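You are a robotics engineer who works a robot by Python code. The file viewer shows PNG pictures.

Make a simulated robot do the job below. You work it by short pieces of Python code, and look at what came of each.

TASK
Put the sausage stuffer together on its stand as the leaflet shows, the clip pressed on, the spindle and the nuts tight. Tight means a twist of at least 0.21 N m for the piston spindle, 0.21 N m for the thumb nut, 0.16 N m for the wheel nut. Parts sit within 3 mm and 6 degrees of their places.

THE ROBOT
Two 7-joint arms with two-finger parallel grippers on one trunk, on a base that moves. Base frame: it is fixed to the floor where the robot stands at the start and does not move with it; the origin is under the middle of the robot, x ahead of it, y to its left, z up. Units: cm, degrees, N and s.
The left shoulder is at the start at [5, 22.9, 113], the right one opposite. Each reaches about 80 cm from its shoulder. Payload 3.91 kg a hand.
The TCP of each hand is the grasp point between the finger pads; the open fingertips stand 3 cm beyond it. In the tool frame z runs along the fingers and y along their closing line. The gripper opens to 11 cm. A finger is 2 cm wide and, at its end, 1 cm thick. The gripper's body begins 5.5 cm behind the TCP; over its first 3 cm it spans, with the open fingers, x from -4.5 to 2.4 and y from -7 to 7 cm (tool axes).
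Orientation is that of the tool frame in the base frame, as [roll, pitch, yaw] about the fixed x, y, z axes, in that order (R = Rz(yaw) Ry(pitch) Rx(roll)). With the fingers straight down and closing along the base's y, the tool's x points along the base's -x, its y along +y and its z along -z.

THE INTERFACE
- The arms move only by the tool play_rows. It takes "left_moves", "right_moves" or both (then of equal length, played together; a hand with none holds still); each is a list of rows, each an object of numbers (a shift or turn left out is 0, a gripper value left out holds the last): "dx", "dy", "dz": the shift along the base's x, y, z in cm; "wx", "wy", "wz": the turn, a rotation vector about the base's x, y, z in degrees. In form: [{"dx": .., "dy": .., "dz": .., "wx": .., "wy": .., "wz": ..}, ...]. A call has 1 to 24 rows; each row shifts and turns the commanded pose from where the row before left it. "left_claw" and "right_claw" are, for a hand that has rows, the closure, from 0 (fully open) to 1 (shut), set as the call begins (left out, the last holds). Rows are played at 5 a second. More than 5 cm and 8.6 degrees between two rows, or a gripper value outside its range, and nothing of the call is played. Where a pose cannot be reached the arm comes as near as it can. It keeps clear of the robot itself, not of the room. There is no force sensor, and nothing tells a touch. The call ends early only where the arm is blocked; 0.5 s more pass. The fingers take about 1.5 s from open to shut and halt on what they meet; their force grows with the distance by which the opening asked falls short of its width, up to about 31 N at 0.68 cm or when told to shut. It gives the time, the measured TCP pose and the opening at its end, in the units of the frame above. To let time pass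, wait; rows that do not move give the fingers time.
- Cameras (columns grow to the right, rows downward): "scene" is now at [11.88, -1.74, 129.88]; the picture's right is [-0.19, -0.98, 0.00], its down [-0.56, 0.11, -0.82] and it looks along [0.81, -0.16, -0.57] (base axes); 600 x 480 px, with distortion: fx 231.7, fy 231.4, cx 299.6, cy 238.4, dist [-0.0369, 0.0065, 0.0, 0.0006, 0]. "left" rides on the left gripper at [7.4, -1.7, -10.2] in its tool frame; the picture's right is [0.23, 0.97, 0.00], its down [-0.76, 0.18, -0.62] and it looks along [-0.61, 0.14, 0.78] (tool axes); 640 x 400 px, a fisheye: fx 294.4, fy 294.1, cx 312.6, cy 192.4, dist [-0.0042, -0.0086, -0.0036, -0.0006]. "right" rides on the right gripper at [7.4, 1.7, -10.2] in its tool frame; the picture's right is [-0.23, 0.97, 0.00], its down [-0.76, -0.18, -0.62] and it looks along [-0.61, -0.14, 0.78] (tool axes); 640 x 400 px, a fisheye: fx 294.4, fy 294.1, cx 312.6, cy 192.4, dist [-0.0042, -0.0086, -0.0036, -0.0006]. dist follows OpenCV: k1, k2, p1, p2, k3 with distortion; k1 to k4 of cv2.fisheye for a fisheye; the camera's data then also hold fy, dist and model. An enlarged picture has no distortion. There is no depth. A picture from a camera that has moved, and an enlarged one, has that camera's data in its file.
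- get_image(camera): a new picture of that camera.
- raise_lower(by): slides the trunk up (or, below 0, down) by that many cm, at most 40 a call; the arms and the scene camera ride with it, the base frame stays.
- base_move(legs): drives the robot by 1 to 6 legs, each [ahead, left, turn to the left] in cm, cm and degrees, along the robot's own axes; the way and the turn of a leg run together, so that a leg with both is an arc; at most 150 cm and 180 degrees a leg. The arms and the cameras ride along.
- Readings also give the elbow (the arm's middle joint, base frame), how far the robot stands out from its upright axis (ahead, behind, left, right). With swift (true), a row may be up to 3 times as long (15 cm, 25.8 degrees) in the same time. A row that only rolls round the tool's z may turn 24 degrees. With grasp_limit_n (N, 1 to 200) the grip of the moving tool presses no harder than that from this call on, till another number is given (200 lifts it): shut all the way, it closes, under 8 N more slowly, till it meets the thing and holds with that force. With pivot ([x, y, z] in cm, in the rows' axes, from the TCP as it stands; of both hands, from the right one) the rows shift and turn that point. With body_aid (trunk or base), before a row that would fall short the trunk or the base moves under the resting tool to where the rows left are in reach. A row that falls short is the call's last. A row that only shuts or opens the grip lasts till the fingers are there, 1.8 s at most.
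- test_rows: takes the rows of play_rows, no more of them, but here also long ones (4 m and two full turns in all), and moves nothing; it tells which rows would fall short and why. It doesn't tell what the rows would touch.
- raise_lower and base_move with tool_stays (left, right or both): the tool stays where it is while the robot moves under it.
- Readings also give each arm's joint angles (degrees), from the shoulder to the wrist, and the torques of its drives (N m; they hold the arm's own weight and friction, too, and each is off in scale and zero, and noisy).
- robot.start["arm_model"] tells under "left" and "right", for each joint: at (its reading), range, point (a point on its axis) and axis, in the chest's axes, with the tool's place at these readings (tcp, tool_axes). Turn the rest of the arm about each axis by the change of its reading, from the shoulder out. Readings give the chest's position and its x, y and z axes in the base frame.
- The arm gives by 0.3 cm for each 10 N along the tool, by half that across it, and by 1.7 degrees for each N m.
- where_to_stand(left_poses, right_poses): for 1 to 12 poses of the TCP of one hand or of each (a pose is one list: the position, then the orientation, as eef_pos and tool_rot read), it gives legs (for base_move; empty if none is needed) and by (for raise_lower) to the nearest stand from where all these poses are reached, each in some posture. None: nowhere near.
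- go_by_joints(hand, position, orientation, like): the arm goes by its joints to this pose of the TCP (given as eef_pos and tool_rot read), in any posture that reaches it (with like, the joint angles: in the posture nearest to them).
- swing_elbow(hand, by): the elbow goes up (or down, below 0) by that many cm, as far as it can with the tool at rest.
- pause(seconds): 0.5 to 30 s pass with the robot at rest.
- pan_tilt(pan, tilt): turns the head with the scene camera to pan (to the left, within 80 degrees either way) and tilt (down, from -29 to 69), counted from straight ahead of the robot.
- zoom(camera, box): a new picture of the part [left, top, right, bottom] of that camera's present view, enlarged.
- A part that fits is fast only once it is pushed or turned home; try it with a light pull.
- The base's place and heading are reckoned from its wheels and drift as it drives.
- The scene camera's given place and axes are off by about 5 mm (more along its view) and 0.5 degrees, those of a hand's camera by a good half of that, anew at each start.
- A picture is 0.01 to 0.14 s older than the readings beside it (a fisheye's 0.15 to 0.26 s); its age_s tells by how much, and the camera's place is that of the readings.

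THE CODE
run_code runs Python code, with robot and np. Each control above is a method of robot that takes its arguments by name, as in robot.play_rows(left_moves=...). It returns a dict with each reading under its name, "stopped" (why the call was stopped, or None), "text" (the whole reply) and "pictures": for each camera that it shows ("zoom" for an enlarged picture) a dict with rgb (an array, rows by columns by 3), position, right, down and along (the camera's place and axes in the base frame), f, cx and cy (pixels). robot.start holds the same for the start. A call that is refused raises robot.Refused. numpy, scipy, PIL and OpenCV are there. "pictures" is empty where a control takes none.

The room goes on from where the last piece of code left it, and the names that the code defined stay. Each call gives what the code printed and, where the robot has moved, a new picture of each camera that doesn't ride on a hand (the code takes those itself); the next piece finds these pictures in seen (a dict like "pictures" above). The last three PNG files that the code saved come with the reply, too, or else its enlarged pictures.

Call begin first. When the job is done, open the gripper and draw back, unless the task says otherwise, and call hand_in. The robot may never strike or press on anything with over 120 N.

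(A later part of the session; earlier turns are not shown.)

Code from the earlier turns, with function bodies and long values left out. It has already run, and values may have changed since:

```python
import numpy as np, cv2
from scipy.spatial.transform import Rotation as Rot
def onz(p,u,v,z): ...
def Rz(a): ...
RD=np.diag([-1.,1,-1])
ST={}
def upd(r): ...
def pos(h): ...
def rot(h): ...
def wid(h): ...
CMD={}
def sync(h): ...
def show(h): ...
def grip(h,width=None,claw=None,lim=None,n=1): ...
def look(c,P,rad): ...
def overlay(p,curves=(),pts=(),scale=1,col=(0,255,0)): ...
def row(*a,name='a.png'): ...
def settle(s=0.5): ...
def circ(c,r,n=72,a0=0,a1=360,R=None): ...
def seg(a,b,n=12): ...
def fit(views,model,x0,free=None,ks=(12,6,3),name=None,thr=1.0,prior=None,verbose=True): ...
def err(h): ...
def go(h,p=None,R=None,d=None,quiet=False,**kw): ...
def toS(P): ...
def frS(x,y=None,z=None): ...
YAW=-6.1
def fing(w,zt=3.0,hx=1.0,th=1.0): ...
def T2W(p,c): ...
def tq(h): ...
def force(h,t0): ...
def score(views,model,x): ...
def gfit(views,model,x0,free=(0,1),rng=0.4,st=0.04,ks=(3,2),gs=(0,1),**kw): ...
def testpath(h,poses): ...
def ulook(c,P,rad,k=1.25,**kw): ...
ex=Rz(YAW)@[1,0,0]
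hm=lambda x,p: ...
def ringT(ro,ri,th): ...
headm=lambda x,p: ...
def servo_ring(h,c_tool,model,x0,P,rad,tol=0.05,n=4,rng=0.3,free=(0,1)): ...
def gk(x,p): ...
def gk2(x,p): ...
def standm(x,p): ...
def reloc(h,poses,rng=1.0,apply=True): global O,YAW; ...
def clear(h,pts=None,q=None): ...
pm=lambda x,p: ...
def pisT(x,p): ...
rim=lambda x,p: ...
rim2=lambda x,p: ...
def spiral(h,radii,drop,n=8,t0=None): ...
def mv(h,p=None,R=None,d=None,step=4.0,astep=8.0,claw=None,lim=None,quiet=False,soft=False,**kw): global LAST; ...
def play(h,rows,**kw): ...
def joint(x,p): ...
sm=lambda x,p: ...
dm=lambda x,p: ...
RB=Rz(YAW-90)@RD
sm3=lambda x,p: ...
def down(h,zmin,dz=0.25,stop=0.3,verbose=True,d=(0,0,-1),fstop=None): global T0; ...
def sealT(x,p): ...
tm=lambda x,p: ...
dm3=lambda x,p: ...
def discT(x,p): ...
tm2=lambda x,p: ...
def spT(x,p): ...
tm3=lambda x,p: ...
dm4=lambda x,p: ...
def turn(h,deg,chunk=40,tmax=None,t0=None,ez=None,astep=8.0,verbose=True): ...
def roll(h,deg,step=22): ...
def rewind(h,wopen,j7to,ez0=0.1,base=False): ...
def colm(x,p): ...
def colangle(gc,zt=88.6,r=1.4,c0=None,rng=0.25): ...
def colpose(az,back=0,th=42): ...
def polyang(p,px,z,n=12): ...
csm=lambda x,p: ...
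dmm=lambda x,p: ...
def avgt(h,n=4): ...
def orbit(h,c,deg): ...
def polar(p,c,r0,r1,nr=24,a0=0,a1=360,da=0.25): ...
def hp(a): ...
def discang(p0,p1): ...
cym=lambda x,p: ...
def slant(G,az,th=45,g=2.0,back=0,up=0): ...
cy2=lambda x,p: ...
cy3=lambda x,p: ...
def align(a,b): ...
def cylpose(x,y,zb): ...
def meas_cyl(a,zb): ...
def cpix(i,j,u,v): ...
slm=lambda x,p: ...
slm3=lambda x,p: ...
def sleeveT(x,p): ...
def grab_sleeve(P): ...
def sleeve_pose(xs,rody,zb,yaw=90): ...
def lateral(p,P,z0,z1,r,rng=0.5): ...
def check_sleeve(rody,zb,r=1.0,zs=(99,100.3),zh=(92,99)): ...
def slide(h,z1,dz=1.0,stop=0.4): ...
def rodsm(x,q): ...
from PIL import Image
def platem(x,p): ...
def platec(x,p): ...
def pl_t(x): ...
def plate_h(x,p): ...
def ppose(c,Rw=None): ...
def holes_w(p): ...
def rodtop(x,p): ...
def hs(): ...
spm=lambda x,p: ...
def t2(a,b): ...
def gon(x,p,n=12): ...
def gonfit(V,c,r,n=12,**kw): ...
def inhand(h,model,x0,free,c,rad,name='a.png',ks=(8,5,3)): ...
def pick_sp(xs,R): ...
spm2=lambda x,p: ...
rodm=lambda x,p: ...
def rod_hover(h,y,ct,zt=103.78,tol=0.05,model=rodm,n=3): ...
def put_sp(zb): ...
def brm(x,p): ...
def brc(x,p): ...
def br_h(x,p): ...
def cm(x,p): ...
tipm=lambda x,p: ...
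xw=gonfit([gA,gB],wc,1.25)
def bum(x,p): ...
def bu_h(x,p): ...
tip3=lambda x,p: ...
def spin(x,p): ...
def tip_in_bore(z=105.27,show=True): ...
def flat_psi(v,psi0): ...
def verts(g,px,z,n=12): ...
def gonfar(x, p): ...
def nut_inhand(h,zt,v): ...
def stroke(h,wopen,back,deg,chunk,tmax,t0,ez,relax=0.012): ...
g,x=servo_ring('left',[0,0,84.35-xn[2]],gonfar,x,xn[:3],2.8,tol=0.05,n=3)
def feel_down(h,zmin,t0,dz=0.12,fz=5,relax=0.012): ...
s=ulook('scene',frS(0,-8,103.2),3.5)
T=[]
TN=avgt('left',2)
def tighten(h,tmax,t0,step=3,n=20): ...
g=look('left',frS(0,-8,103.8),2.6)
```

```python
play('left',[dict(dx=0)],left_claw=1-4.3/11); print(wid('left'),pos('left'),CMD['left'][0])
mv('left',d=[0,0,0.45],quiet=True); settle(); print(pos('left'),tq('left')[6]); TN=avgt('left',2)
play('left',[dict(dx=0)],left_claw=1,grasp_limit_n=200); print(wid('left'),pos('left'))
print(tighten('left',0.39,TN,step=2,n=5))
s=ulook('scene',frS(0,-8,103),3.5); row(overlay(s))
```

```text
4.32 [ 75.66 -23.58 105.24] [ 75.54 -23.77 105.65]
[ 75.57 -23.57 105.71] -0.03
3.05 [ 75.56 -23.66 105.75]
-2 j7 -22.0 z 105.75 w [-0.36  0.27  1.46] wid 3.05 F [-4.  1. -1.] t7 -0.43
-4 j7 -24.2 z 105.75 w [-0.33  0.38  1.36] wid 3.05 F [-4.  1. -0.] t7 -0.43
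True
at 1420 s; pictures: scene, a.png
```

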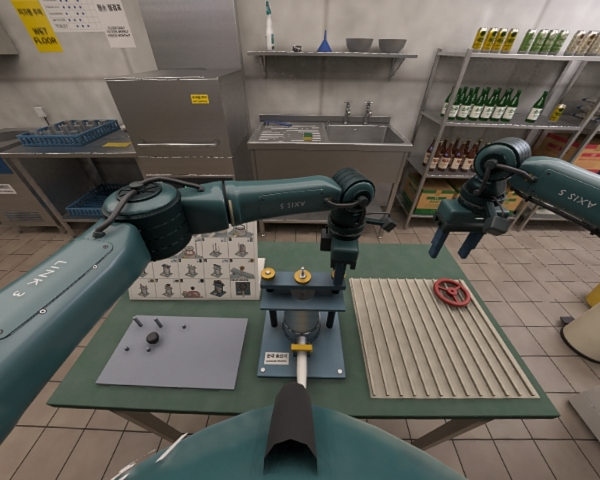

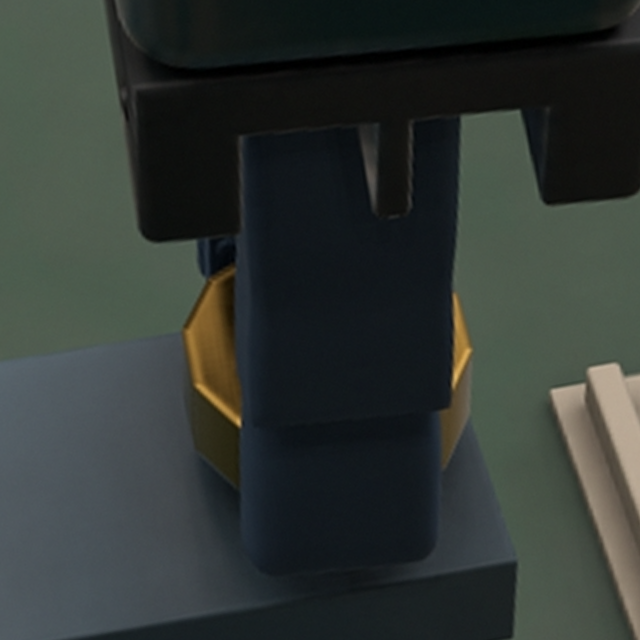

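```python
play('left',[dict(dx=0)],left_claw=1-4.6/11)
mv('left',d=[0,0,5.5],step=2,quiet=True)
mv('left',frS(0.05,8,111),Rz(79)@RD,quiet=True)
mv('left',frS(0.05,8,107.6),step=2,quiet=True); settle()
g=look('left',frS(0,8,103.7),2.8)
s_=max((score([g],gonfar,np.r_[frS(dx,8+dy,103.72),a,1.58,0.95]),a,dx,dy) for a in np.arange(0,30,2) for dx in np.arange(-0.2,0.21,0.04) for dy in np.arange(-0.2,0.21,0.04)); print(s_)
xn=fit([g],gonfar,np.r_[frS(s_[2],8+s_[3],103.72),s_[1],1.58,0.95],free=(0,1,3),ks=(6,4,3),name='a.png')
psi=flat_psi(xn[3],79); print(psi)
mv('left',CMD['left'][0]+(xn[:3]-pos('left'))*[1,1,0]+[0,0,105.75-CMD['left'][0][2]],Rz(psi)@RD,step=1,quiet=True); print(toS(pos('left')))
TN=avgt('left',2)
play('left',[dict(dx=0)],left_claw=1,grasp_limit_n=200); print(wid('left'),pos('left'))
print(tighten('left',0.39,TN,step=2,n=8))
```

```text
(np.float64(267.264547796806), np.int64(4), np.float64(-0.03999999999999998), np.float64(-0.16))
fit [ 77.247  -8.007 103.72    4.763   1.58    0.95 ] inliers 51/70 med 0.38
79.76259683790303
[  0.16   7.75 105.34]
3.03 [ 77.22  -8.02 105.31]
-2 j7 -27.3 z 105.3 w [-0.45  0.3   1.24] wid 3.04 F [-4.  1.  0.] t7 -0.4
-4 j7 -29.0 z 105.3 w [-0.44  0.31  1.54] wid 3.04 F [-4.  1.  0.] t7 -0.47
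True
at 1429 s; pictures: scene, a.png
```

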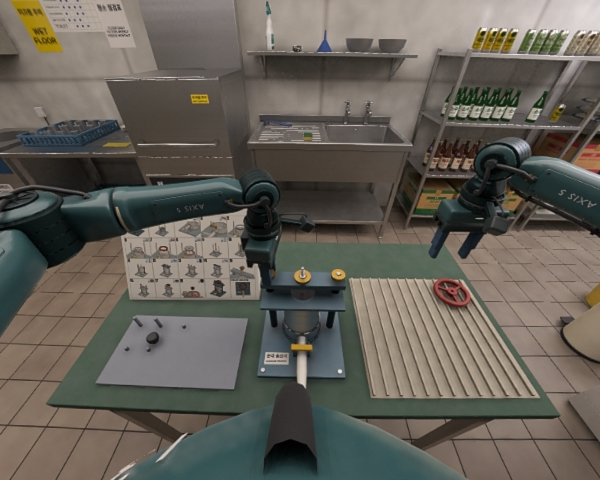

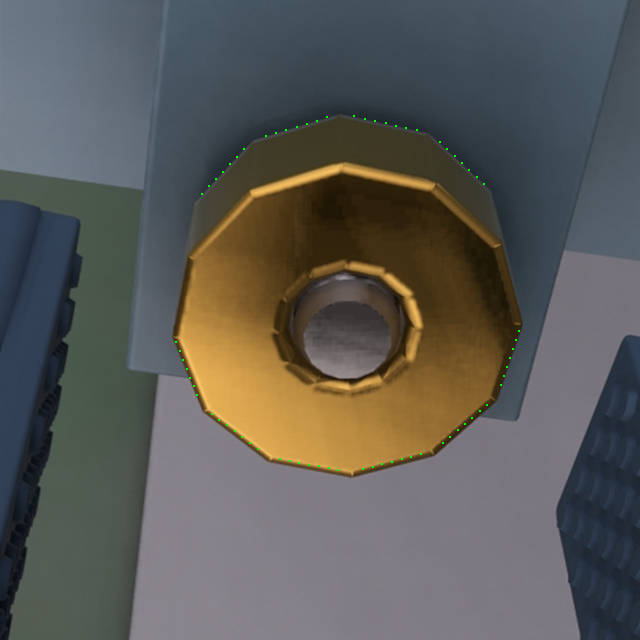

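```python
play('left',[dict(dx=0)],left_claw=1-4.6/11); print(wid('left'))
mv('left',d=[0,0,7],step=2,quiet=True)
mv('left',frS(-14,42,112),quiet=True)
z1=robot.zoom(camera='scene',box=[155,278,207,303])['pictures']['zoom']
z2=robot.zoom(camera='scene',box=[205,278,260,303])['pictures']['zoom']
row(Image.fromarray(z1['rgb']),Image.fromarray(z2['rgb']),name='b.png') if False else Image.fromarray(np.hstack([z1['rgb'],z2['rgb']])).save('b.png')
grip('right',10.9)
mv('right',frS(10.5,-48,97),RB); settle()
gw1=look('right',frS(11.5,-48.5,82),6.5); sw=ulook('scene',frS(11,-48,82),6.5)
row(overlay(gw1),overlay(sw))
```

```text
4.65
right width 10.9
right pos [ 81.44 -64.71  96.77] rpy [179.8   0.   83.4] w 10.9 err [-0.33 -0.07 -0.23] q [ 75.  46. -82.  40. -94.  80. -96.]
at 1437 s; pictures: scene, b.png, a.png
```

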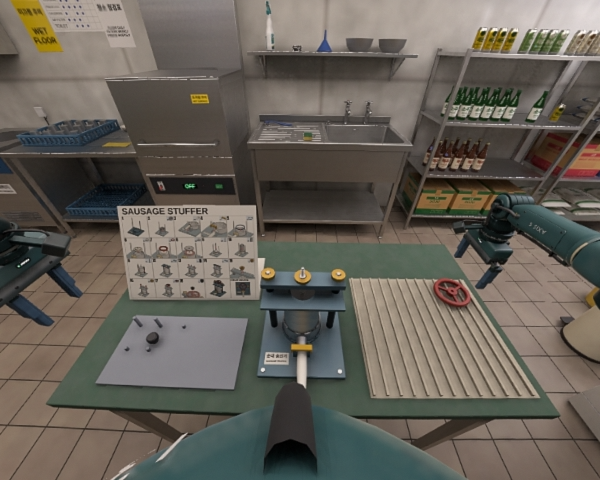

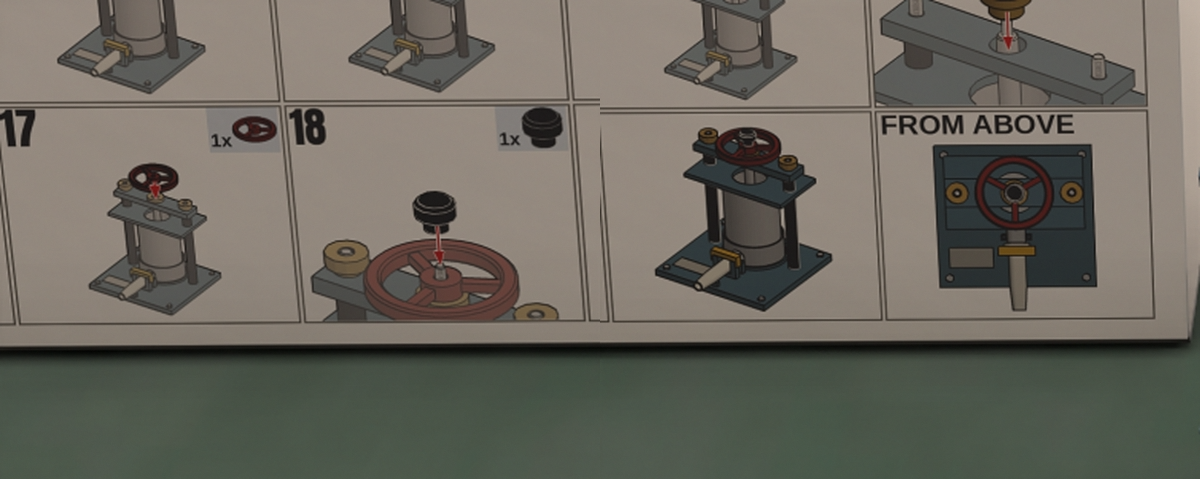

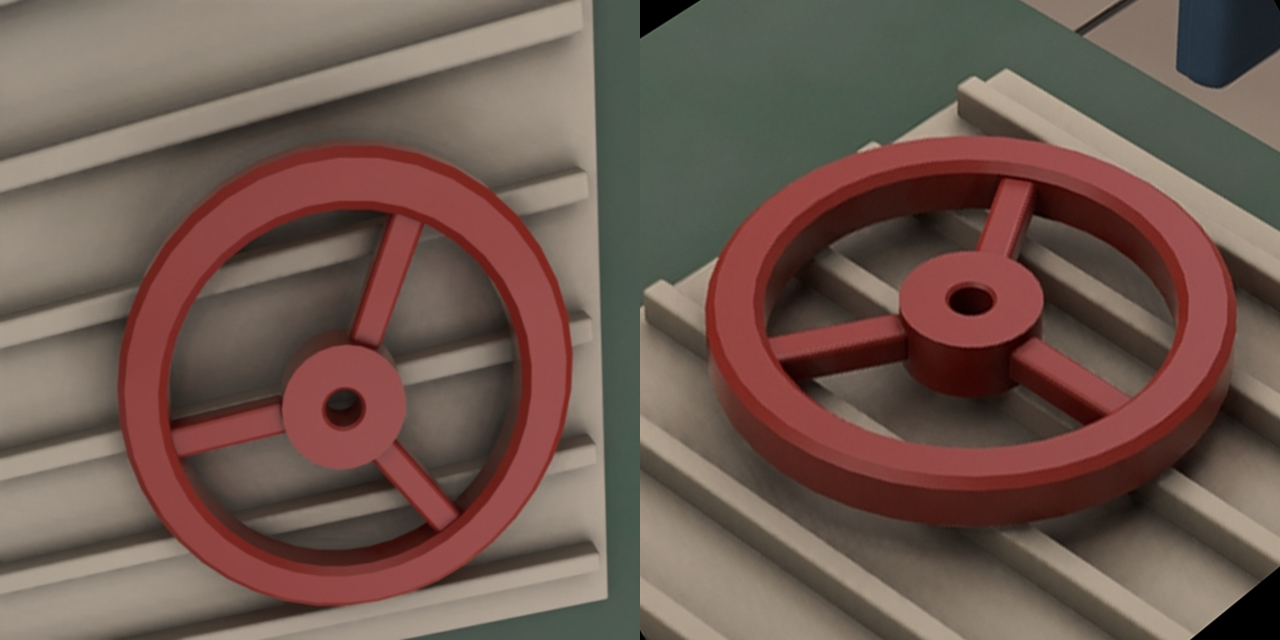

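```python
mv('right',frS(9,-46,95),Rz(YAW-20)@RD,quiet=True); settle()
gw2=look('right',frS(11.3,-48.5,82),6.5)
c=onz(gw1,344,407,82.7); print(toS(c))
def whm(x,p):
    c=x[:3]; o=[circ(c,x[3],36),circ(c,x[4],20),circ(c+[0,0,x[5]],x[6],60),circ(c+[0,0,x[5]],x[7],60)]
    return o
x0=np.r_[c,1.35,0.48,0,3.95,4.75]
row(overlay(gw1,whm(x0,gw1)),overlay(gw2,whm(x0,gw2)))
```

```text
[ 11.87 -49.24  82.7 ]
at 1440 s; pictures: scene, a.png
```

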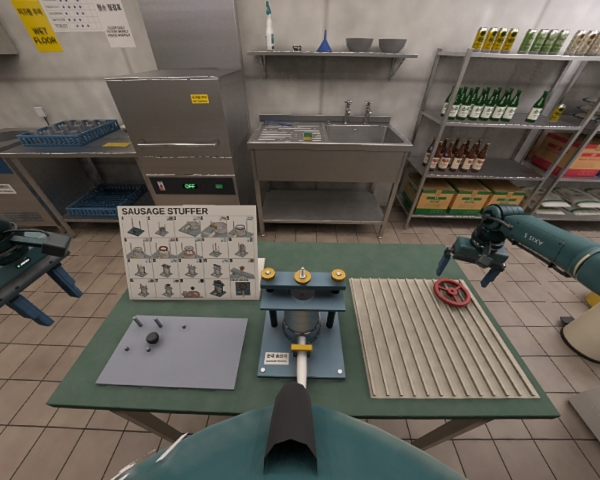

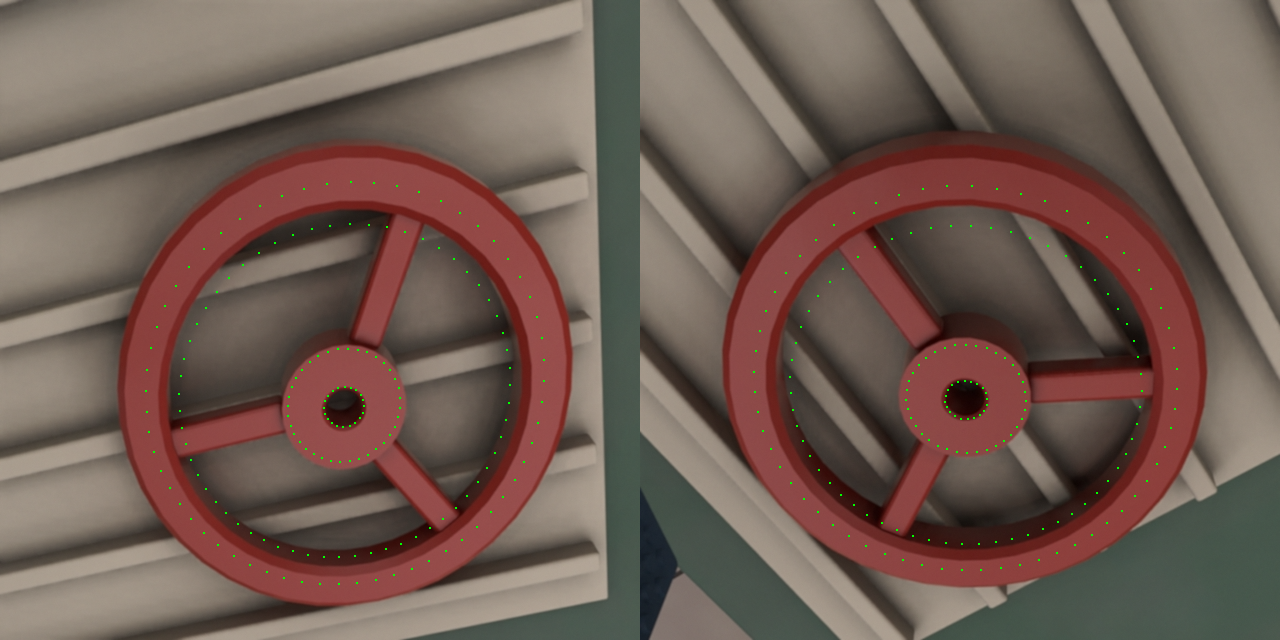

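```python
x0=np.r_[c,1.45,0.48,-0.1,4.4,5.25]
xwh=fit([gw1,gw2],whm,x0,ks=(10,6,3)); print(toS(xwh[:3]))
def spokes(x,p,w=0.35,dz=-0.3):
    o=[]
    for k in range(3):
        R=Rz(x[3]+120*k)
        for s in(1,-1): o.append(seg(x[:3]+R@[1.8,s*x[4],x[5]],x[:3]+R@[3.9,s*x[4],x[5]],10))
    return o
xsp_=fit([gw1,gw2],spokes,np.r_[xwh[:3],YAW+180,0.35,-0.35],free=(3,4,5),ks=(10,6,3)); print(xsp_[3]-YAW)
row(*[overlay(g,whm(xwh,g)+spokes(xsp_,g)+[circ(xwh[:3]-[0,0,0.35],5.5,60),circ(xwh[:3]-[0,0,1.3],5.5,60)]) for g in (gw1,gw2)])
```

```text
fit [ 82.971 -66.062  82.611   1.494   0.475   0.048   4.461   5.282] inliers 225/352 med 0.44
[ 11.85 -49.29  82.61]
fit [ 82.971 -66.062  82.611 173.815   0.364  -0.3  ] inliers 57/120 med 0.49
179.9245373515575
at 1440 s; pictures: a.png
```

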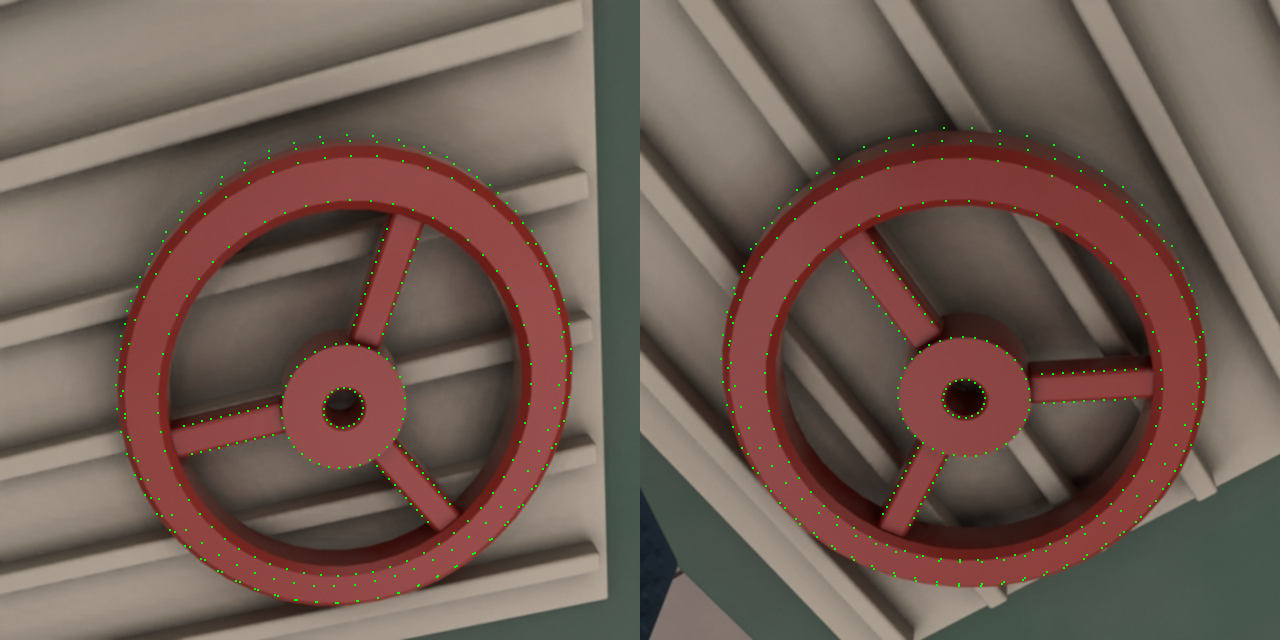

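```python
grip('right',8.1)
cW=np.array([0,2.03,0])
def wpose(c,z,R=RB): return np.r_[(np.array(c)-R@cW)[:2],z],R
testpath('right',[wpose(xwh[:3],90),wpose(xwh[:3],84.4)])
mv('right',*wpose(xwh[:3],91),quiet=True)
go('right',*wpose(xwh[:3],86.6),step=2)
hubm=lambda x,p:[circ(x[:3],1.494,36),circ(x[:3],0.475,20)]
g,x=servo_ring('right',[0,2.03,86.6-82.62],hubm,np.r_[xwh[:2],82.62],xwh[:3]-ex*1.5,6,tol=0.06,n=3)
row(overlay(g,hubm(x,g)+[T2W(g,c+[0,0,2.0]) for c in fing(wid('right'))]))
```

```text
right width 8.09
3 right hand would fall short: row 3 (row 3: joint 4 at its end (1 is at the shoulder); short by 3.2 cm and 0.0 degrees; the last pose is in reach with the trunk moved by -5.0 cm; with body_aid the robot looks for a place from which the rows are in reach)
!! ['t: 1443.8', 'right hand out of reach, approached as far as the arm can: row 3 (row 3: joint 4 at its end (1 is at the shoulder); short by 0.8 cm and 0.0 degrees)', "right joints allow a turn about the tool's z of: [280.0, -60.0]"]
right pos [ 80.72 -65.66  87.44] rpy [179.9   0.2  83.8] w 8.09 err [-0.23  0.19  0.84] q [  68.   28.  -81.    1.  -89.   70. -117.]
Traceback (most recent call last):
  File "code211", line 6, in <module>
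    go('right',*wpose(xwh[:3],86.6),step=2)
    ~~^^^^^^^^^^^^^^^^^^^^^^^^^^^^^^^^^^^^^
  File "code28", line 10, in go
    r=mv(h,p,R,d,quiet=True,**kw)
  File "code94", line 16, in mv
    if not soft: raise Exception('move fell short')
                 ^^^^^^^^^^^^^^^^^^^^^^^^^^^^^^^^^^
Exception: move fell short
at 1444 s; pictures: scene
```

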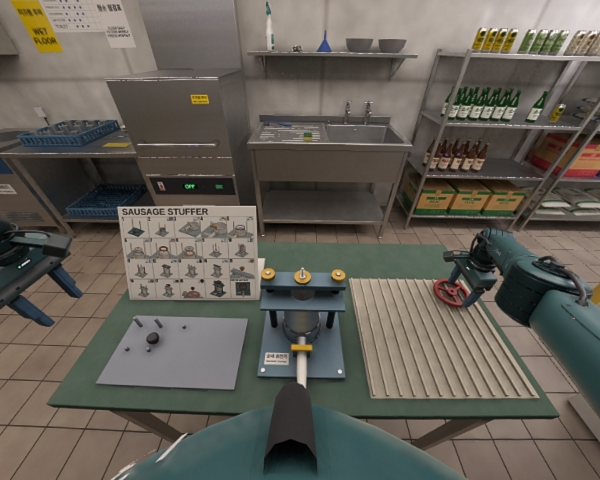

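```python
mv('right',*wpose(xwh[:3],102),step=2)
print({k:v for k,v in ST.items() if 'elbow' in k or 'chest' in k or 'stands' in k})
r=robot.raise_lower(by=-10); upd(r); sync('right'); sync('left'); show('right'); show('left'); print(r['stopped'])
print({k:v for k,v in ST.items() if 'elbow' in k or 'chest' in k})
testpath('right',[wpose(xwh[:3],90),wpose(xwh[:3],84.4)])
```

```text
right pos [ 80.74 -65.92 102.06] rpy [179.8   0.   83.7] w 8.09 err [-0.21 -0.07  0.06] q [ 81.  50. -83.  44. -94.  85. -96.]
{'left_elbow': [41.57, 42.9, 126.49], 'right_elbow': [51.95, -57.83, 123.56], 'stands out': [61.3, 29.5, 59.9, 55.4], 'chest position': [29.99, -10.11, 126.66], 'chest axes': [[0.9958, -0.0917, -0.0001], [0.0917, 0.9958, 0.0], [0.0001, 0.0, 1.0]]}
right pos [ 80.86 -65.86  92.21] rpy [179.8   0.   83.7] w 8.09 err [0. 0. 0.] q [ 80.  50. -81.  44. -96.  86. -96.]
left pos [ 67.27  27.5  101.61] rpy [ 179.9    0.  -103.7] w 4.65 err [0. 0. 0.] q [ 93.  90. -86. 120. -86.  96. -69.]
None
{'left_elbow': [41.68, 42.77, 116.94], 'right_elbow': [51.88, -57.86, 113.33], 'chest position': [30.1, -10.05, 116.84], 'chest axes': [[0.9958, -0.0917, 0.0001], [0.0917, 0.9958, 0.0], [-0.0001, 0.0, 1.0]]}
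2 every row is in reach
at 1448 s; pictures: scene
```

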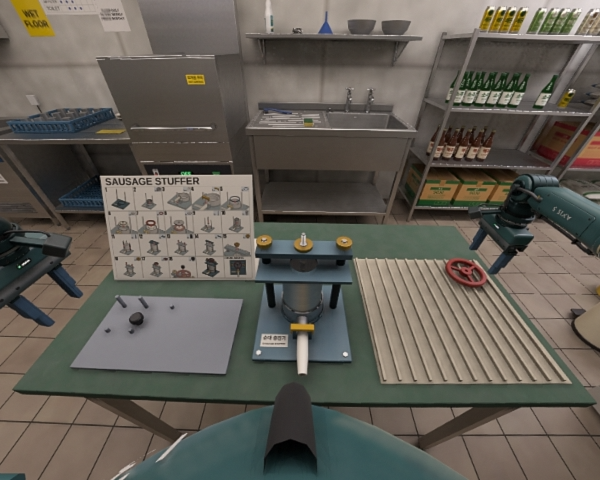

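```python
go('right',*wpose(xwh[:3],86.6),step=2)
hubm=lambda x,p:[circ(x[:3],1.494,36),circ(x[:3],0.475,20)]
g,x=servo_ring('right',[0,2.03,86.6-82.62],hubm,np.r_[xwh[:2],82.62],xwh[:3]-ex*1.5,6,tol=0.06,n=3)
row(overlay(g,hubm(x,g)+[T2W(g,c+[0,0,2.0]) for c in fing(wid('right'))]))
```

```text
right [ 80.92 -65.87  86.57] err [-0.03 -0.02 -0.03] [ 0.3  -0.03  0.31] w 8.09 q [ 74.  46. -81.  37. -95.  80. -99.]
target [ 11.83 -49.3   82.62] off [-0.   -0.02] z 86.56 w [ 0.3  -0.03  0.31]
at 1450 s; pictures: scene, a.png
```

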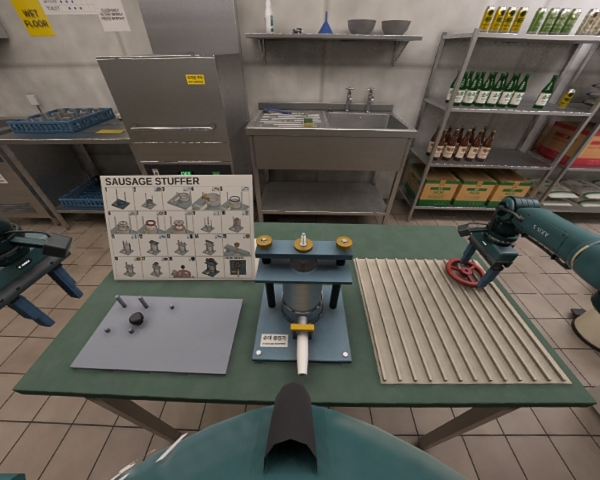

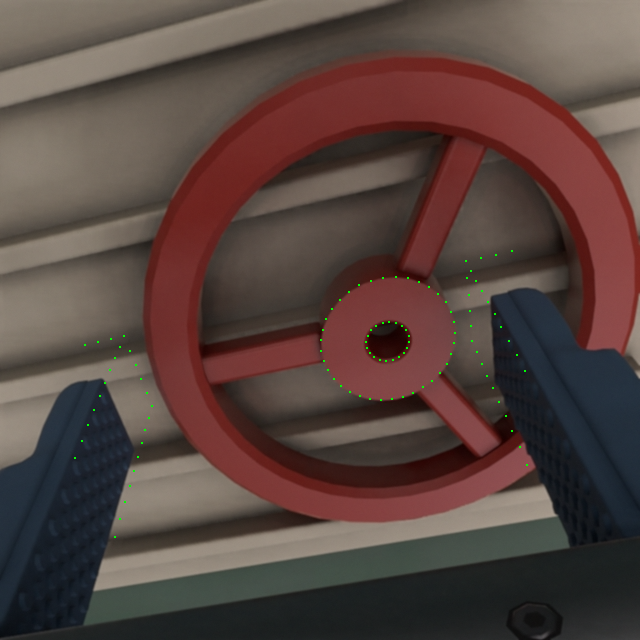

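```python
mv('right',d=[0,0,-0.7],quiet=True)
hit=down('right',84.42,dz=0.3,stop=0.2,fstop=3); print(hit)
grip('right',claw=1,lim=200); zg=pos('right')[2]; print(toS(pos('right')))
mv('right',d=[0,0,1.5],step=0.75,quiet=True); mv('right',d=[0,0,7],step=2,quiet=True); settle()
def wh_h(x,p):
    R=Rot.from_rotvec(np.radians([x[3],x[4],0])).as_matrix(); c=x[:3]
    o=[circ(c,1.494,30,-200,20,R=R),circ(c,0.475,20,R=R),circ(c+R@[0,0,-0.04],4.46,40,-250,20,R=R),circ(c+R@[0,0,-0.04],5.28,20,-60,40,R=R),circ(c+R@[0,0,-0.04],5.28,20,150,230,R=R)]
    return o
g=look('right',T2W(dict(Ph=pos('right'),Rh=rot('right')),np.array([0,1.5,2.0])),6)
xwt=fit([g],lambda x,p:[T2W(p,q) for q in wh_h(x,p)],np.array([0,2.03,zg-82.62,0,0]),ks=(10,6,3),name='a.png'); print(xwt,zg-82.62)
```

```text
z 85.62 e [0.06 0.03 0.02] w [ 0.3  -0.03  0.31] F [-0. -0. -0.]
z 85.34 e [-0.03  0.03  0.04] w [ 0.3  -0.03  0.31] F [ 0.1 -0.5 -0.5]
z 84.89 e [ 0.04  0.03 -0.11] w [0.31 0.07 0.31] F [ 0.2 -0.4 -0.1]
z 84.73 e [-0.12 -0.1   0.03] w [ 0.3  -0.03  0.31] F [-0.1 -0.3 -0.1]
z 84.54 e [-0.06  0.13  0.12] w [ 0.3  -0.03  0.31] F [ 0.7 -0.4  0.1]
False
right width 6.93
[  9.78 -49.46  84.4 ]
fit [ 0.119  1.994  1.799  0.41  -0.041] inliers 86/130 med 0.33
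[ 0.12  1.99  1.8   0.41 -0.04] 1.7800000000000011
at 1457 s; pictures: scene, a.png
```

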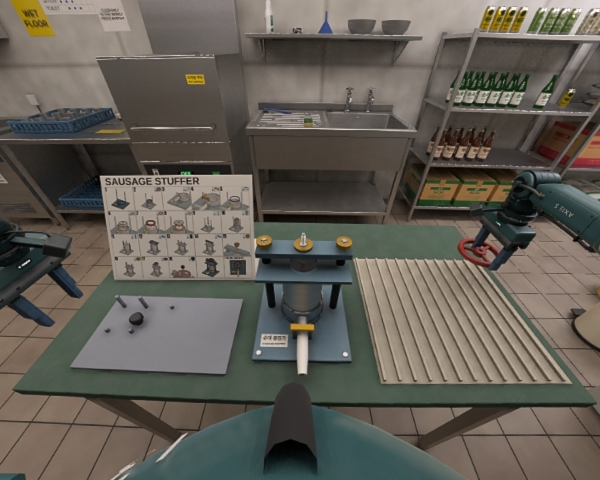

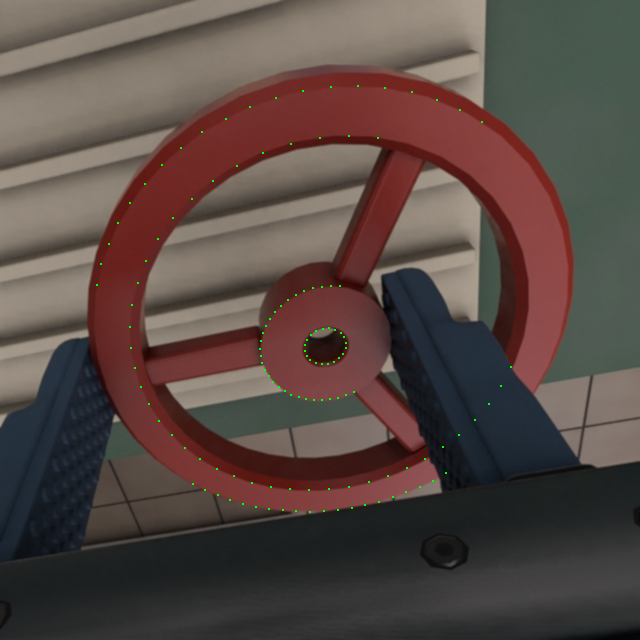

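```python
r=robot.raise_lower(by=8); upd(r); sync('right'); sync('left'); show('right')
cW=np.array([xwt[0],xwt[1],0])
mv('right',*wpose(frS(8,-42,0),113),step=3,quiet=True)
go('right',*wpose(frS(0.03,-0.03,0),113),step=3)
g,xt=servo_ring('right',[cW[0],cW[1],113-105.27],spin,frS(0.03,-0.03,105.27),frS(0,0,104.5),2.4,tol=0.04,n=4,rng=0.25)
row(overlay(g,spin(xt,g)))
```

```text
right pos [ 80.78 -65.89 100.7 ] rpy [-179.9   -0.3   84.2] w 6.93 err [0. 0. 0.] q [ 81.  50. -81.  44. -95.  87. -96.]
right [ 74.49 -15.49 112.84] err [ 0.02  0.24 -0.16] [-0.4   0.04 -0.09] w 6.93 q [ 94.  15. -82.  90. -87.  99. -14.]
target [ -0.06   0.2  105.27] off [-0.1   0.07] z 112.87 w [-0.18  0.22  0.01]
target [  0.01   0.26 105.27] off [-0.    0.08] z 112.83 w [-0.18  0.22  0.01]
target [ -0.01   0.22 105.27] off [-0.02 -0.06] z 112.91 w [-0.18  0.22  0.01]
target [  0.04   0.17 105.27] off [ 0.07 -0.06] z 112.95 w [-0.18  0.22  0.01]
at 1468 s; pictures: scene, a.png
```

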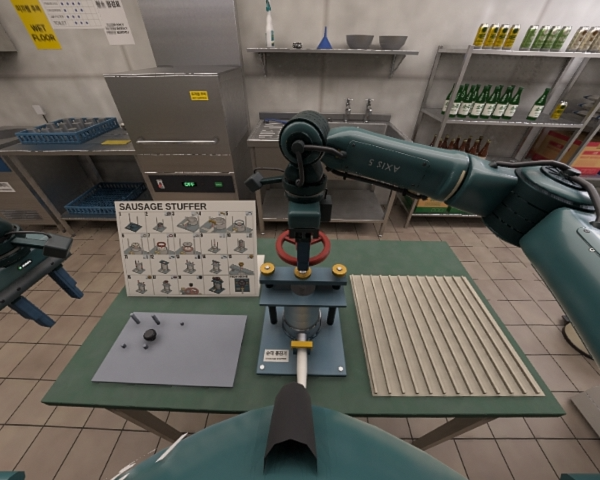

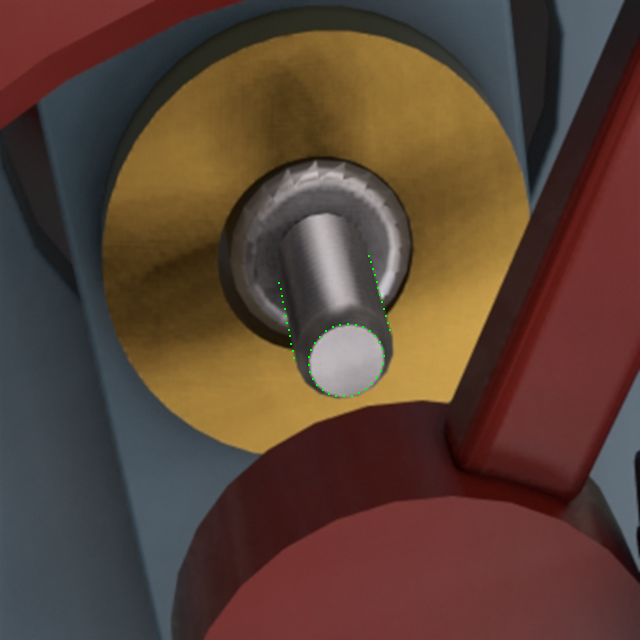

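```python
mv('right',d=[0.04,-0.04,109.0-CMD['right'][0][2]],step=2,quiet=True)
print(toS(T2W(dict(Ph=pos('right'),Rh=rot('right')),np.r_[cW[:2],3.2])))
TW=avgt('right',3)
hit=feel_down('right',105.5,TW,dz=0.14,fz=5); print(hit,pos('right')[2]-3.2)
g=look('right',frS(0,0,104.3),5); s=ulook('scene',frS(0,0,103.5),7)
row(overlay(g),overlay(s))
```

```text
[ -0.     0.09 105.76]
z 108.94 e [0.06 0.1  0.08] w [-0.18  0.22  0.01] F [-0.4 -0.3  0.9]
z 108.73 e [0.11 0.13 0.01] w [-0.18  0.22  0.01] F [ 0.  -0.3  0.7]
z 108.46 e [-0.03  0.12 -0.12] w [-0.18  0.22  0.01] F [0.6 0.8 0.2]
z 108.38 e [ 0.08  0.07 -0.06] w [-0.18  0.22  0.01] F [-0.9 -0.6  1. ]
z 108.38 e [0.1  0.07 0.08] w [-0.18  0.22  0.01] F [0.7 0.5 1.2]
z 108.24 e [0.05 0.17 0.08] w [-0.09  0.11  0.01] F [1.4 0.5 1.3]
z 108.09 e [-0.03  0.11  0.07] w [-0.08  0.21  0.01] F [0.5 0.3 1.5]
z 107.92 e [0.02 0.15 0.04] w [-0.09  0.11  0.01] F [-0.6 -0.6  2.6]
z 107.70 e [-0.09  0.2  -0.04] w [-0.19  0.12  0.01] F [2.3 0.1 1.4]
z 107.41 e [-0.2   0.12 -0.19] w [-0.19  0.12  0.01] F [1.  0.2 2.3]
z 107.33 e [-0.06  0.26 -0.13] w [-0.18  0.22  0.01] F [-0.2 -0.1  2. ]
z 107.14 e [-0.11  0.16 -0.18] w [-0.18  0.22  0.01] F [ 0.4 -0.8  0.5]
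z 107.15 e [ 0.05  0.17 -0.03] w [-0.18  0.22  0.01] F [-0.4 -0.6  0.7]
z 107.00 e [ 0.08  0.14 -0.04] w [-0.09  0.11  0.11] F [1.2 2.1 1.9]
z 106.81 e [ 0.06  0.08 -0.09] w [-0.08  0.21  0.01] F [-0.6  0.1  1.6]
z 106.74 e [-0.02  0.1  -0.02] w [-0.18  0.22  0.01] F [1.5 0.  1.4]
z 106.58 e [ 0.    0.1  -0.04] w [-0.08  0.21  0.01] F [-0.6 -0.5  1.8]
z 106.41 e [-0.1   0.28 -0.07] w [-0.18  0.22  0.01] F [-0.4 -1.   1.3]
z 106.28 e [-0.04  0.05 -0.06] w [-0.18  0.22  0.01] F [-0.9 -1.3  1.6]
z 106.20 e [0.04 0.19 0.  ] w [-0.18  0.22  0.01] F [ 0.4 -0.2  0.6]
z 106.15 e [0.03 0.2  0.09] w [-0.19  0.12  0.01] F [ 0.3 -0.4  5. ]
z 106.03 e [0.08 0.15 0.11] w [-0.   -0.    0.01] F [ 0.6 -0.6  8.8]
z 106.03 e [0.07 0.15 0.25] w [-0.01 -0.1   0.01] F [ 0.  -0.2 10.2]
True 102.83
at 1484 s; pictures: scene, a.png
```

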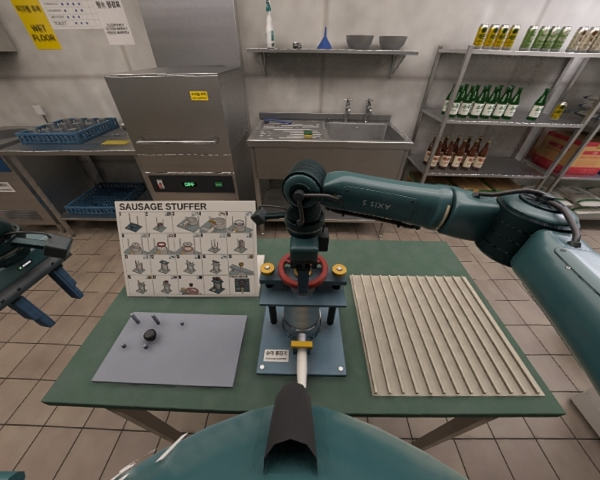

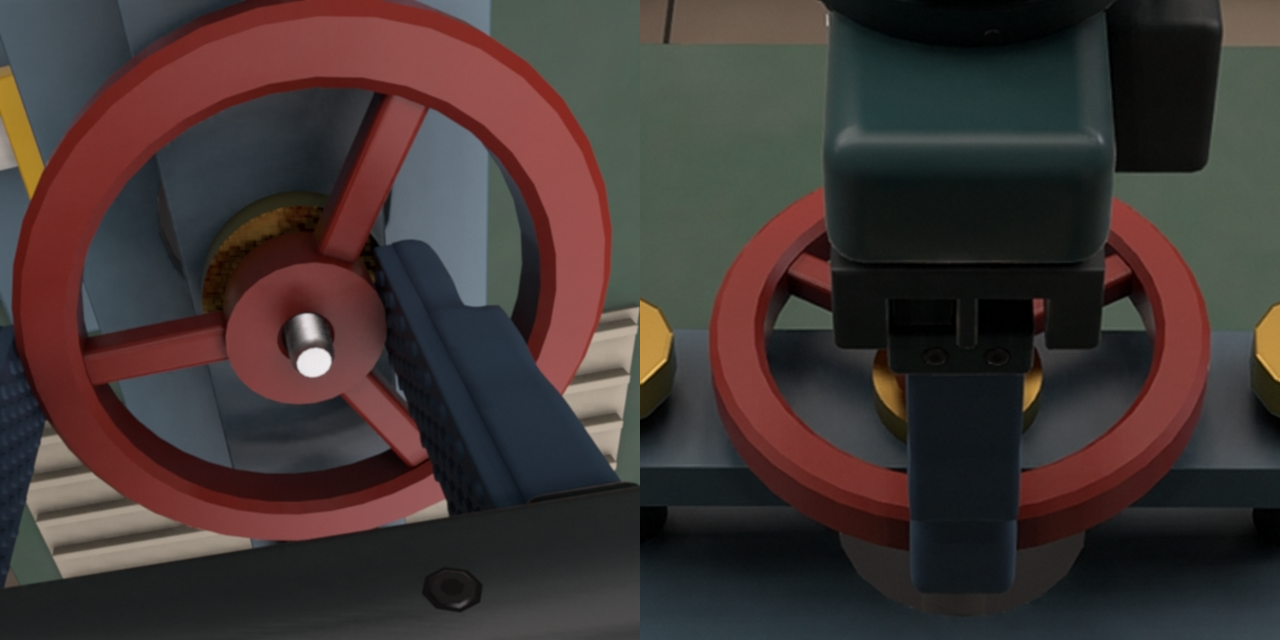

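```python
mv('right',d=[0,0,0.25],quiet=True); grip('right',8.0)
mv('right',d=[0,0,1.5],step=0.75,quiet=True); mv('right',d=[0,0,6],step=2,quiet=True); settle()
g=look('right',frS(0,0,104.2),6.5)
xw2=fit([g],whm,np.r_[frS(0,0.1,104.25),xwh[3:]],free=(0,1,2),ks=(10,6,3)); print(toS(xw2[:3]))
xs2_=fit([g],spokes,np.r_[xw2[:3],YAW+180,0.364,-0.3],free=(3,),ks=(10,6,3)); print('spoke',xs2_[3]-YAW)
mv('right',frS(0,-30,114),quiet=True)
s=ulook('scene',frS(0,0,103.5),10)
row(overlay(g,whm(xw2,g)+spokes(xs2_,g)),overlay(s))
mv('left',np.r_[xw[:2],100],Rz(YAW+180)@RD,quiet=True)
mv('left',np.r_[xw[:2],92],Rz(YAW+265)@RD); settle()
gn=look('left',xw[:3]-[0,0,0.5],2.6); sn=ulook('scene',xw[:3]-[0,0,1],2.6)
row(overlay(gn),overlay(sn),name='b.png')
```

```text
right width 8.04
fit [ 76.448 -15.649 104.339   1.494   0.475   0.048   4.461   5.282] inliers 122/176 med 0.42
[ -0.01   0.14 104.34]
fit [ 76.448 -15.649 104.339 173.429   0.364  -0.3  ] inliers 40/60 med 0.18
spoke 179.53887270189097
left pos [75.25 25.27 92.04] rpy [-179.9   -0.2   79. ] w 4.65 err [0.15 0.06 0.04] q [  71.   71.  -92.   99. -100.   71.  114.]
at 1496 s; pictures: scene, a.png, b.png
```

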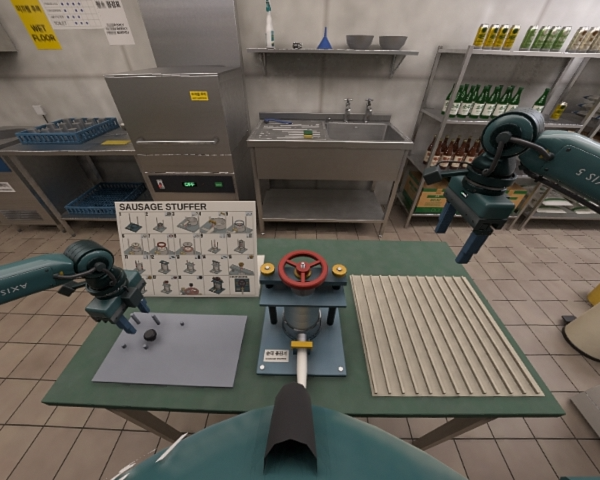

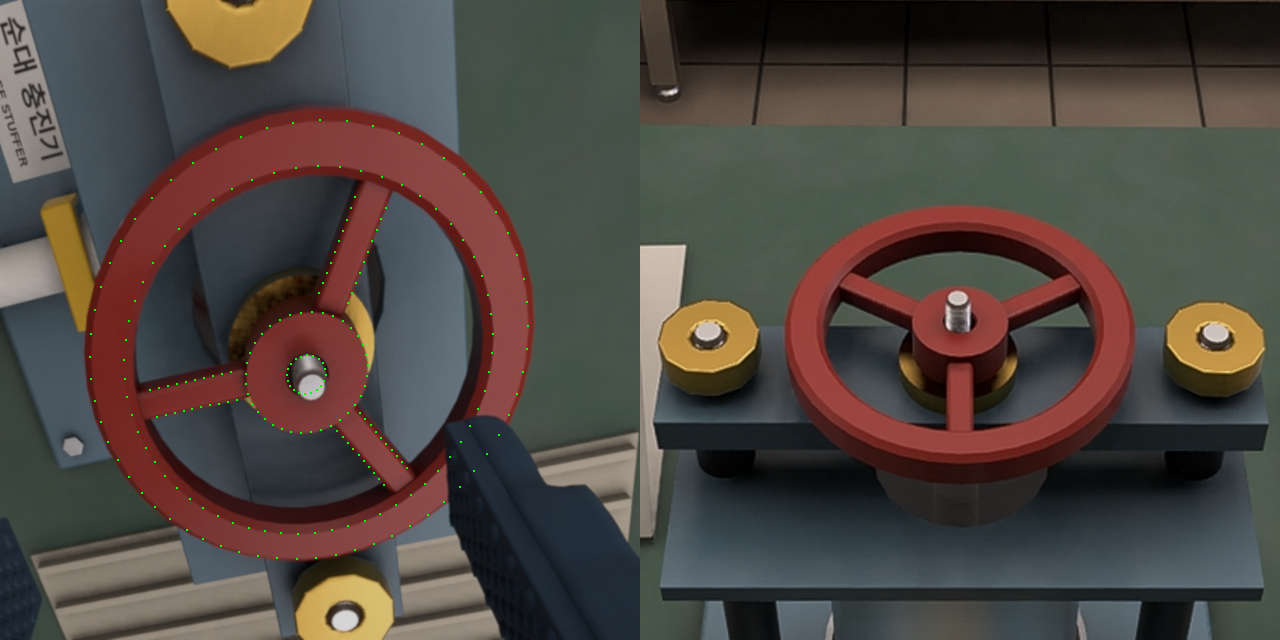

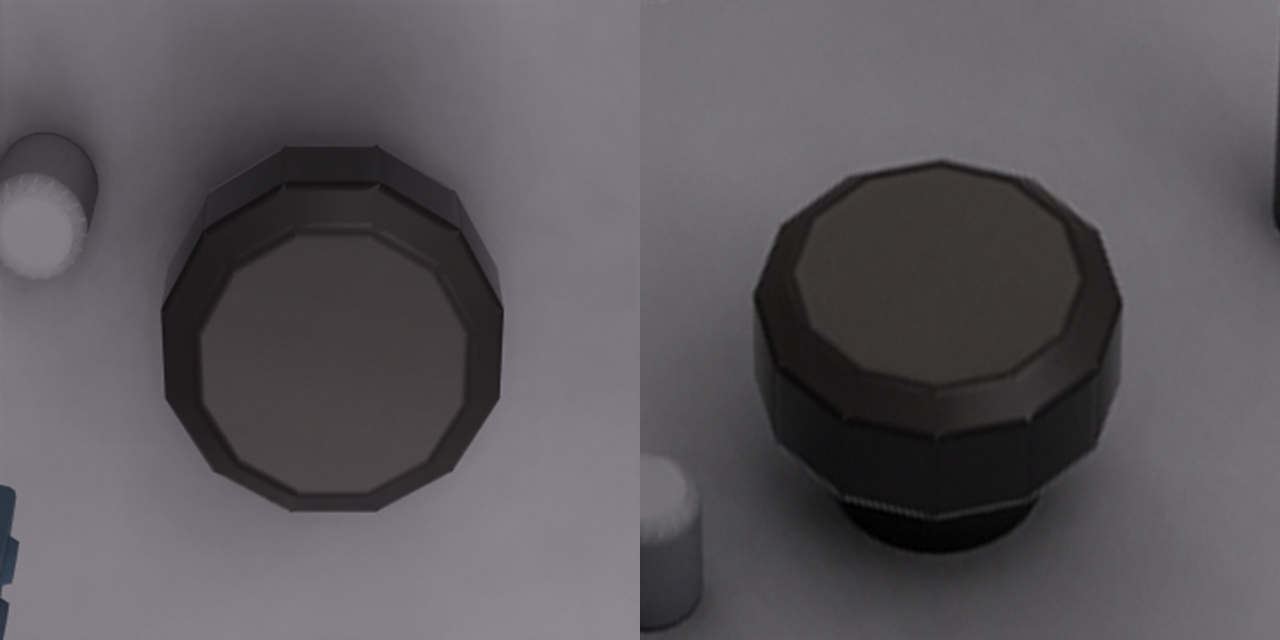

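```python
xv=verts(gn,[(286,183),(378,183),(459,229),(503,306),(501,398),(454,471),(378,511),(293,511),(215,471),(165,398),(162,309),(205,232)],82.92); print(xv,toS(xv[:3]))
xk=fit([gn],gonfar,np.r_[xv,0.9],free=(0,1,3,4,5),ks=(8,5,3))
psi=flat_psi(xk[3],YAW+180); print(psi-YAW)
grip('left',4.4)
mv('left',np.r_[xk[:2],92],Rz(psi)@RD,quiet=True)
mv('left',np.r_[xk[:2],87.2],quiet=True,step=2)
g,x=servo_ring('left',[0,0,87.1-xk[2]],gonfar,xk,xk[:3],3.2,tol=0.06,n=3)
mv('left',d=[0,0,85.0-CMD['left'][0][2]],step=1.0,quiet=True)
g,x=servo_ring('left',[0,0,84.9-xk[2]],gonfar,x,xk[:3],3.2,tol=0.05,n=3)
row(overlay(gn,gonfar(xk,gn)),overlay(g,gonfar(x,g))); print(pos('left'))
```

```text
[75.06 25.16 82.92 17.36  1.5 ] [-5.72 40.57 82.92]
fit [75.054 25.158 82.92  17.003  1.506  0.919] inliers 71/77 med 0.12
188.11311834059535
left width 4.41
target [-5.9  40.6  82.92] off [-0.23 -0.  ] z 87.26 w [ 0.21 -0.19 -0.  ]
target [-5.77 40.63 82.92] off [-0.11 -0.02] z 87.27 w [ 0.21 -0.19 -0.  ]
target [-5.8  40.71 82.92] off [ 0.05 -0.01] z 87.16 w [ 0.21 -0.19 -0.  ]
target [-5.8  40.62 82.92] off [0.08 0.01] z 84.88 w [ 0.21 -0.19 -0.  ]
target [-5.78 40.5  82.92] off [-0.05 -0.02] z 84.99 w [ 0.21 -0.19 -0.  ]
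[75.01 25.1  84.99]
at 1505 s; pictures: scene, a.png
```

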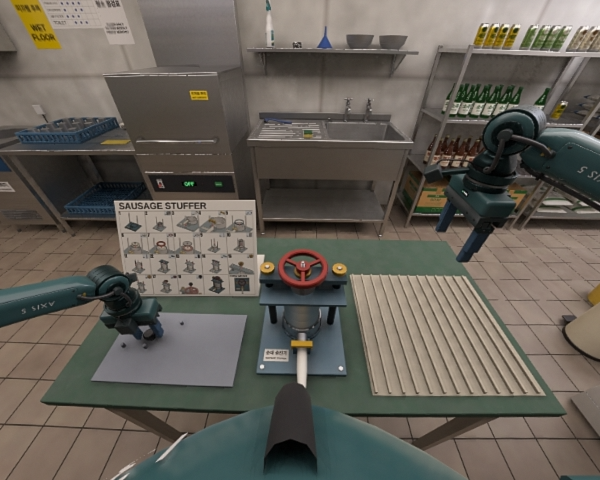

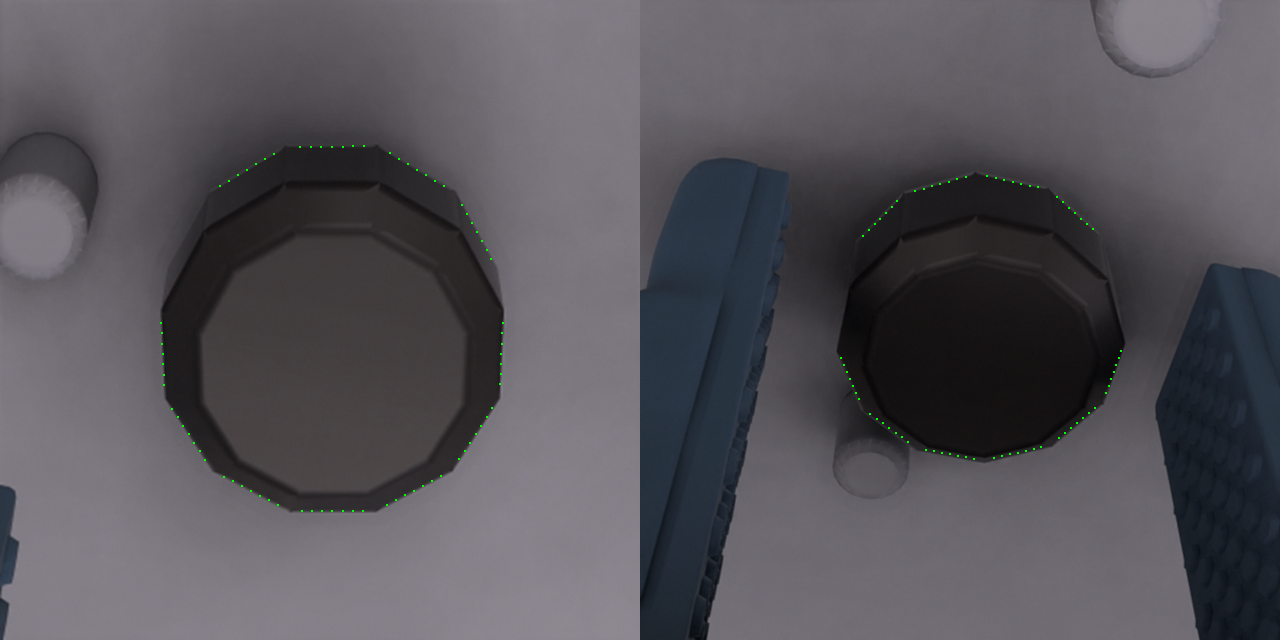

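```python
mv('left',d=[0,0,-0.15],quiet=True)
grip('left',claw=1,lim=200); zg=pos('left')[2]; print(zg)
mv('left',d=[0,0,6],step=2,quiet=True); settle()
p=dict(Ph=pos('left'),Rh=rot('left')); c=T2W(p,np.array([0,0,zg-82.92])); g=look('left',c,2.8)
x=gfit([g],gonfar,np.r_[c,psi+15,1.506,0.92],free=(0,1,3),rng=0.2,st=0.03,ks=(5,4,3),name='b.png')
ctw=g['Rh'].T@(x[:3]-g['Ph']); print('in hand',ctw,x[3]-psi-15)
mv('left',frS(-10,36,114.5),quiet=True)
mv('left',frS(0,0.05,114.5),Rz(YAW+265)@RD)
g,xt=servo_ring('left',[ctw[0],ctw[1],114.4-105.27],tip3,frS(0,0.05,105.27),frS(0,0,105),2.2,tol=0.04,n=4,rng=0.3)
row(overlay(g,tip3(xt,g)+hubm(np.r_[xt[:2],104.3],g)))
```

```text
left width 2.77
84.94
fit [ 74.966  25.314  88.62  197.073   1.506   0.92 ] inliers 39/70 med 0.48
in hand [-0.06  0.05  2.04] 0.06907542849373272
left pos [ 76.46 -15.76 114.24] rpy [-179.8   -0.2   78.7] w 2.77 err [ 0.02 -0.02 -0.26] q [ 96.  10. -84.  81. -85.  98. 156.]
target [ -0.02   0.24 105.27] off [-0.06  0.24] z 114.23 w [ 0.24  0.16 -0.39]
target [  0.05   0.11 105.27] off [-0.09 -0.1 ] z 114.45 w [ 0.24  0.16 -0.39]
target [  0.04   0.14 105.27] off [ 0.02 -0.  ] z 114.46 w [ 0.24  0.16 -0.39]
at 1515 s; pictures: scene, b.png, a.png
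```

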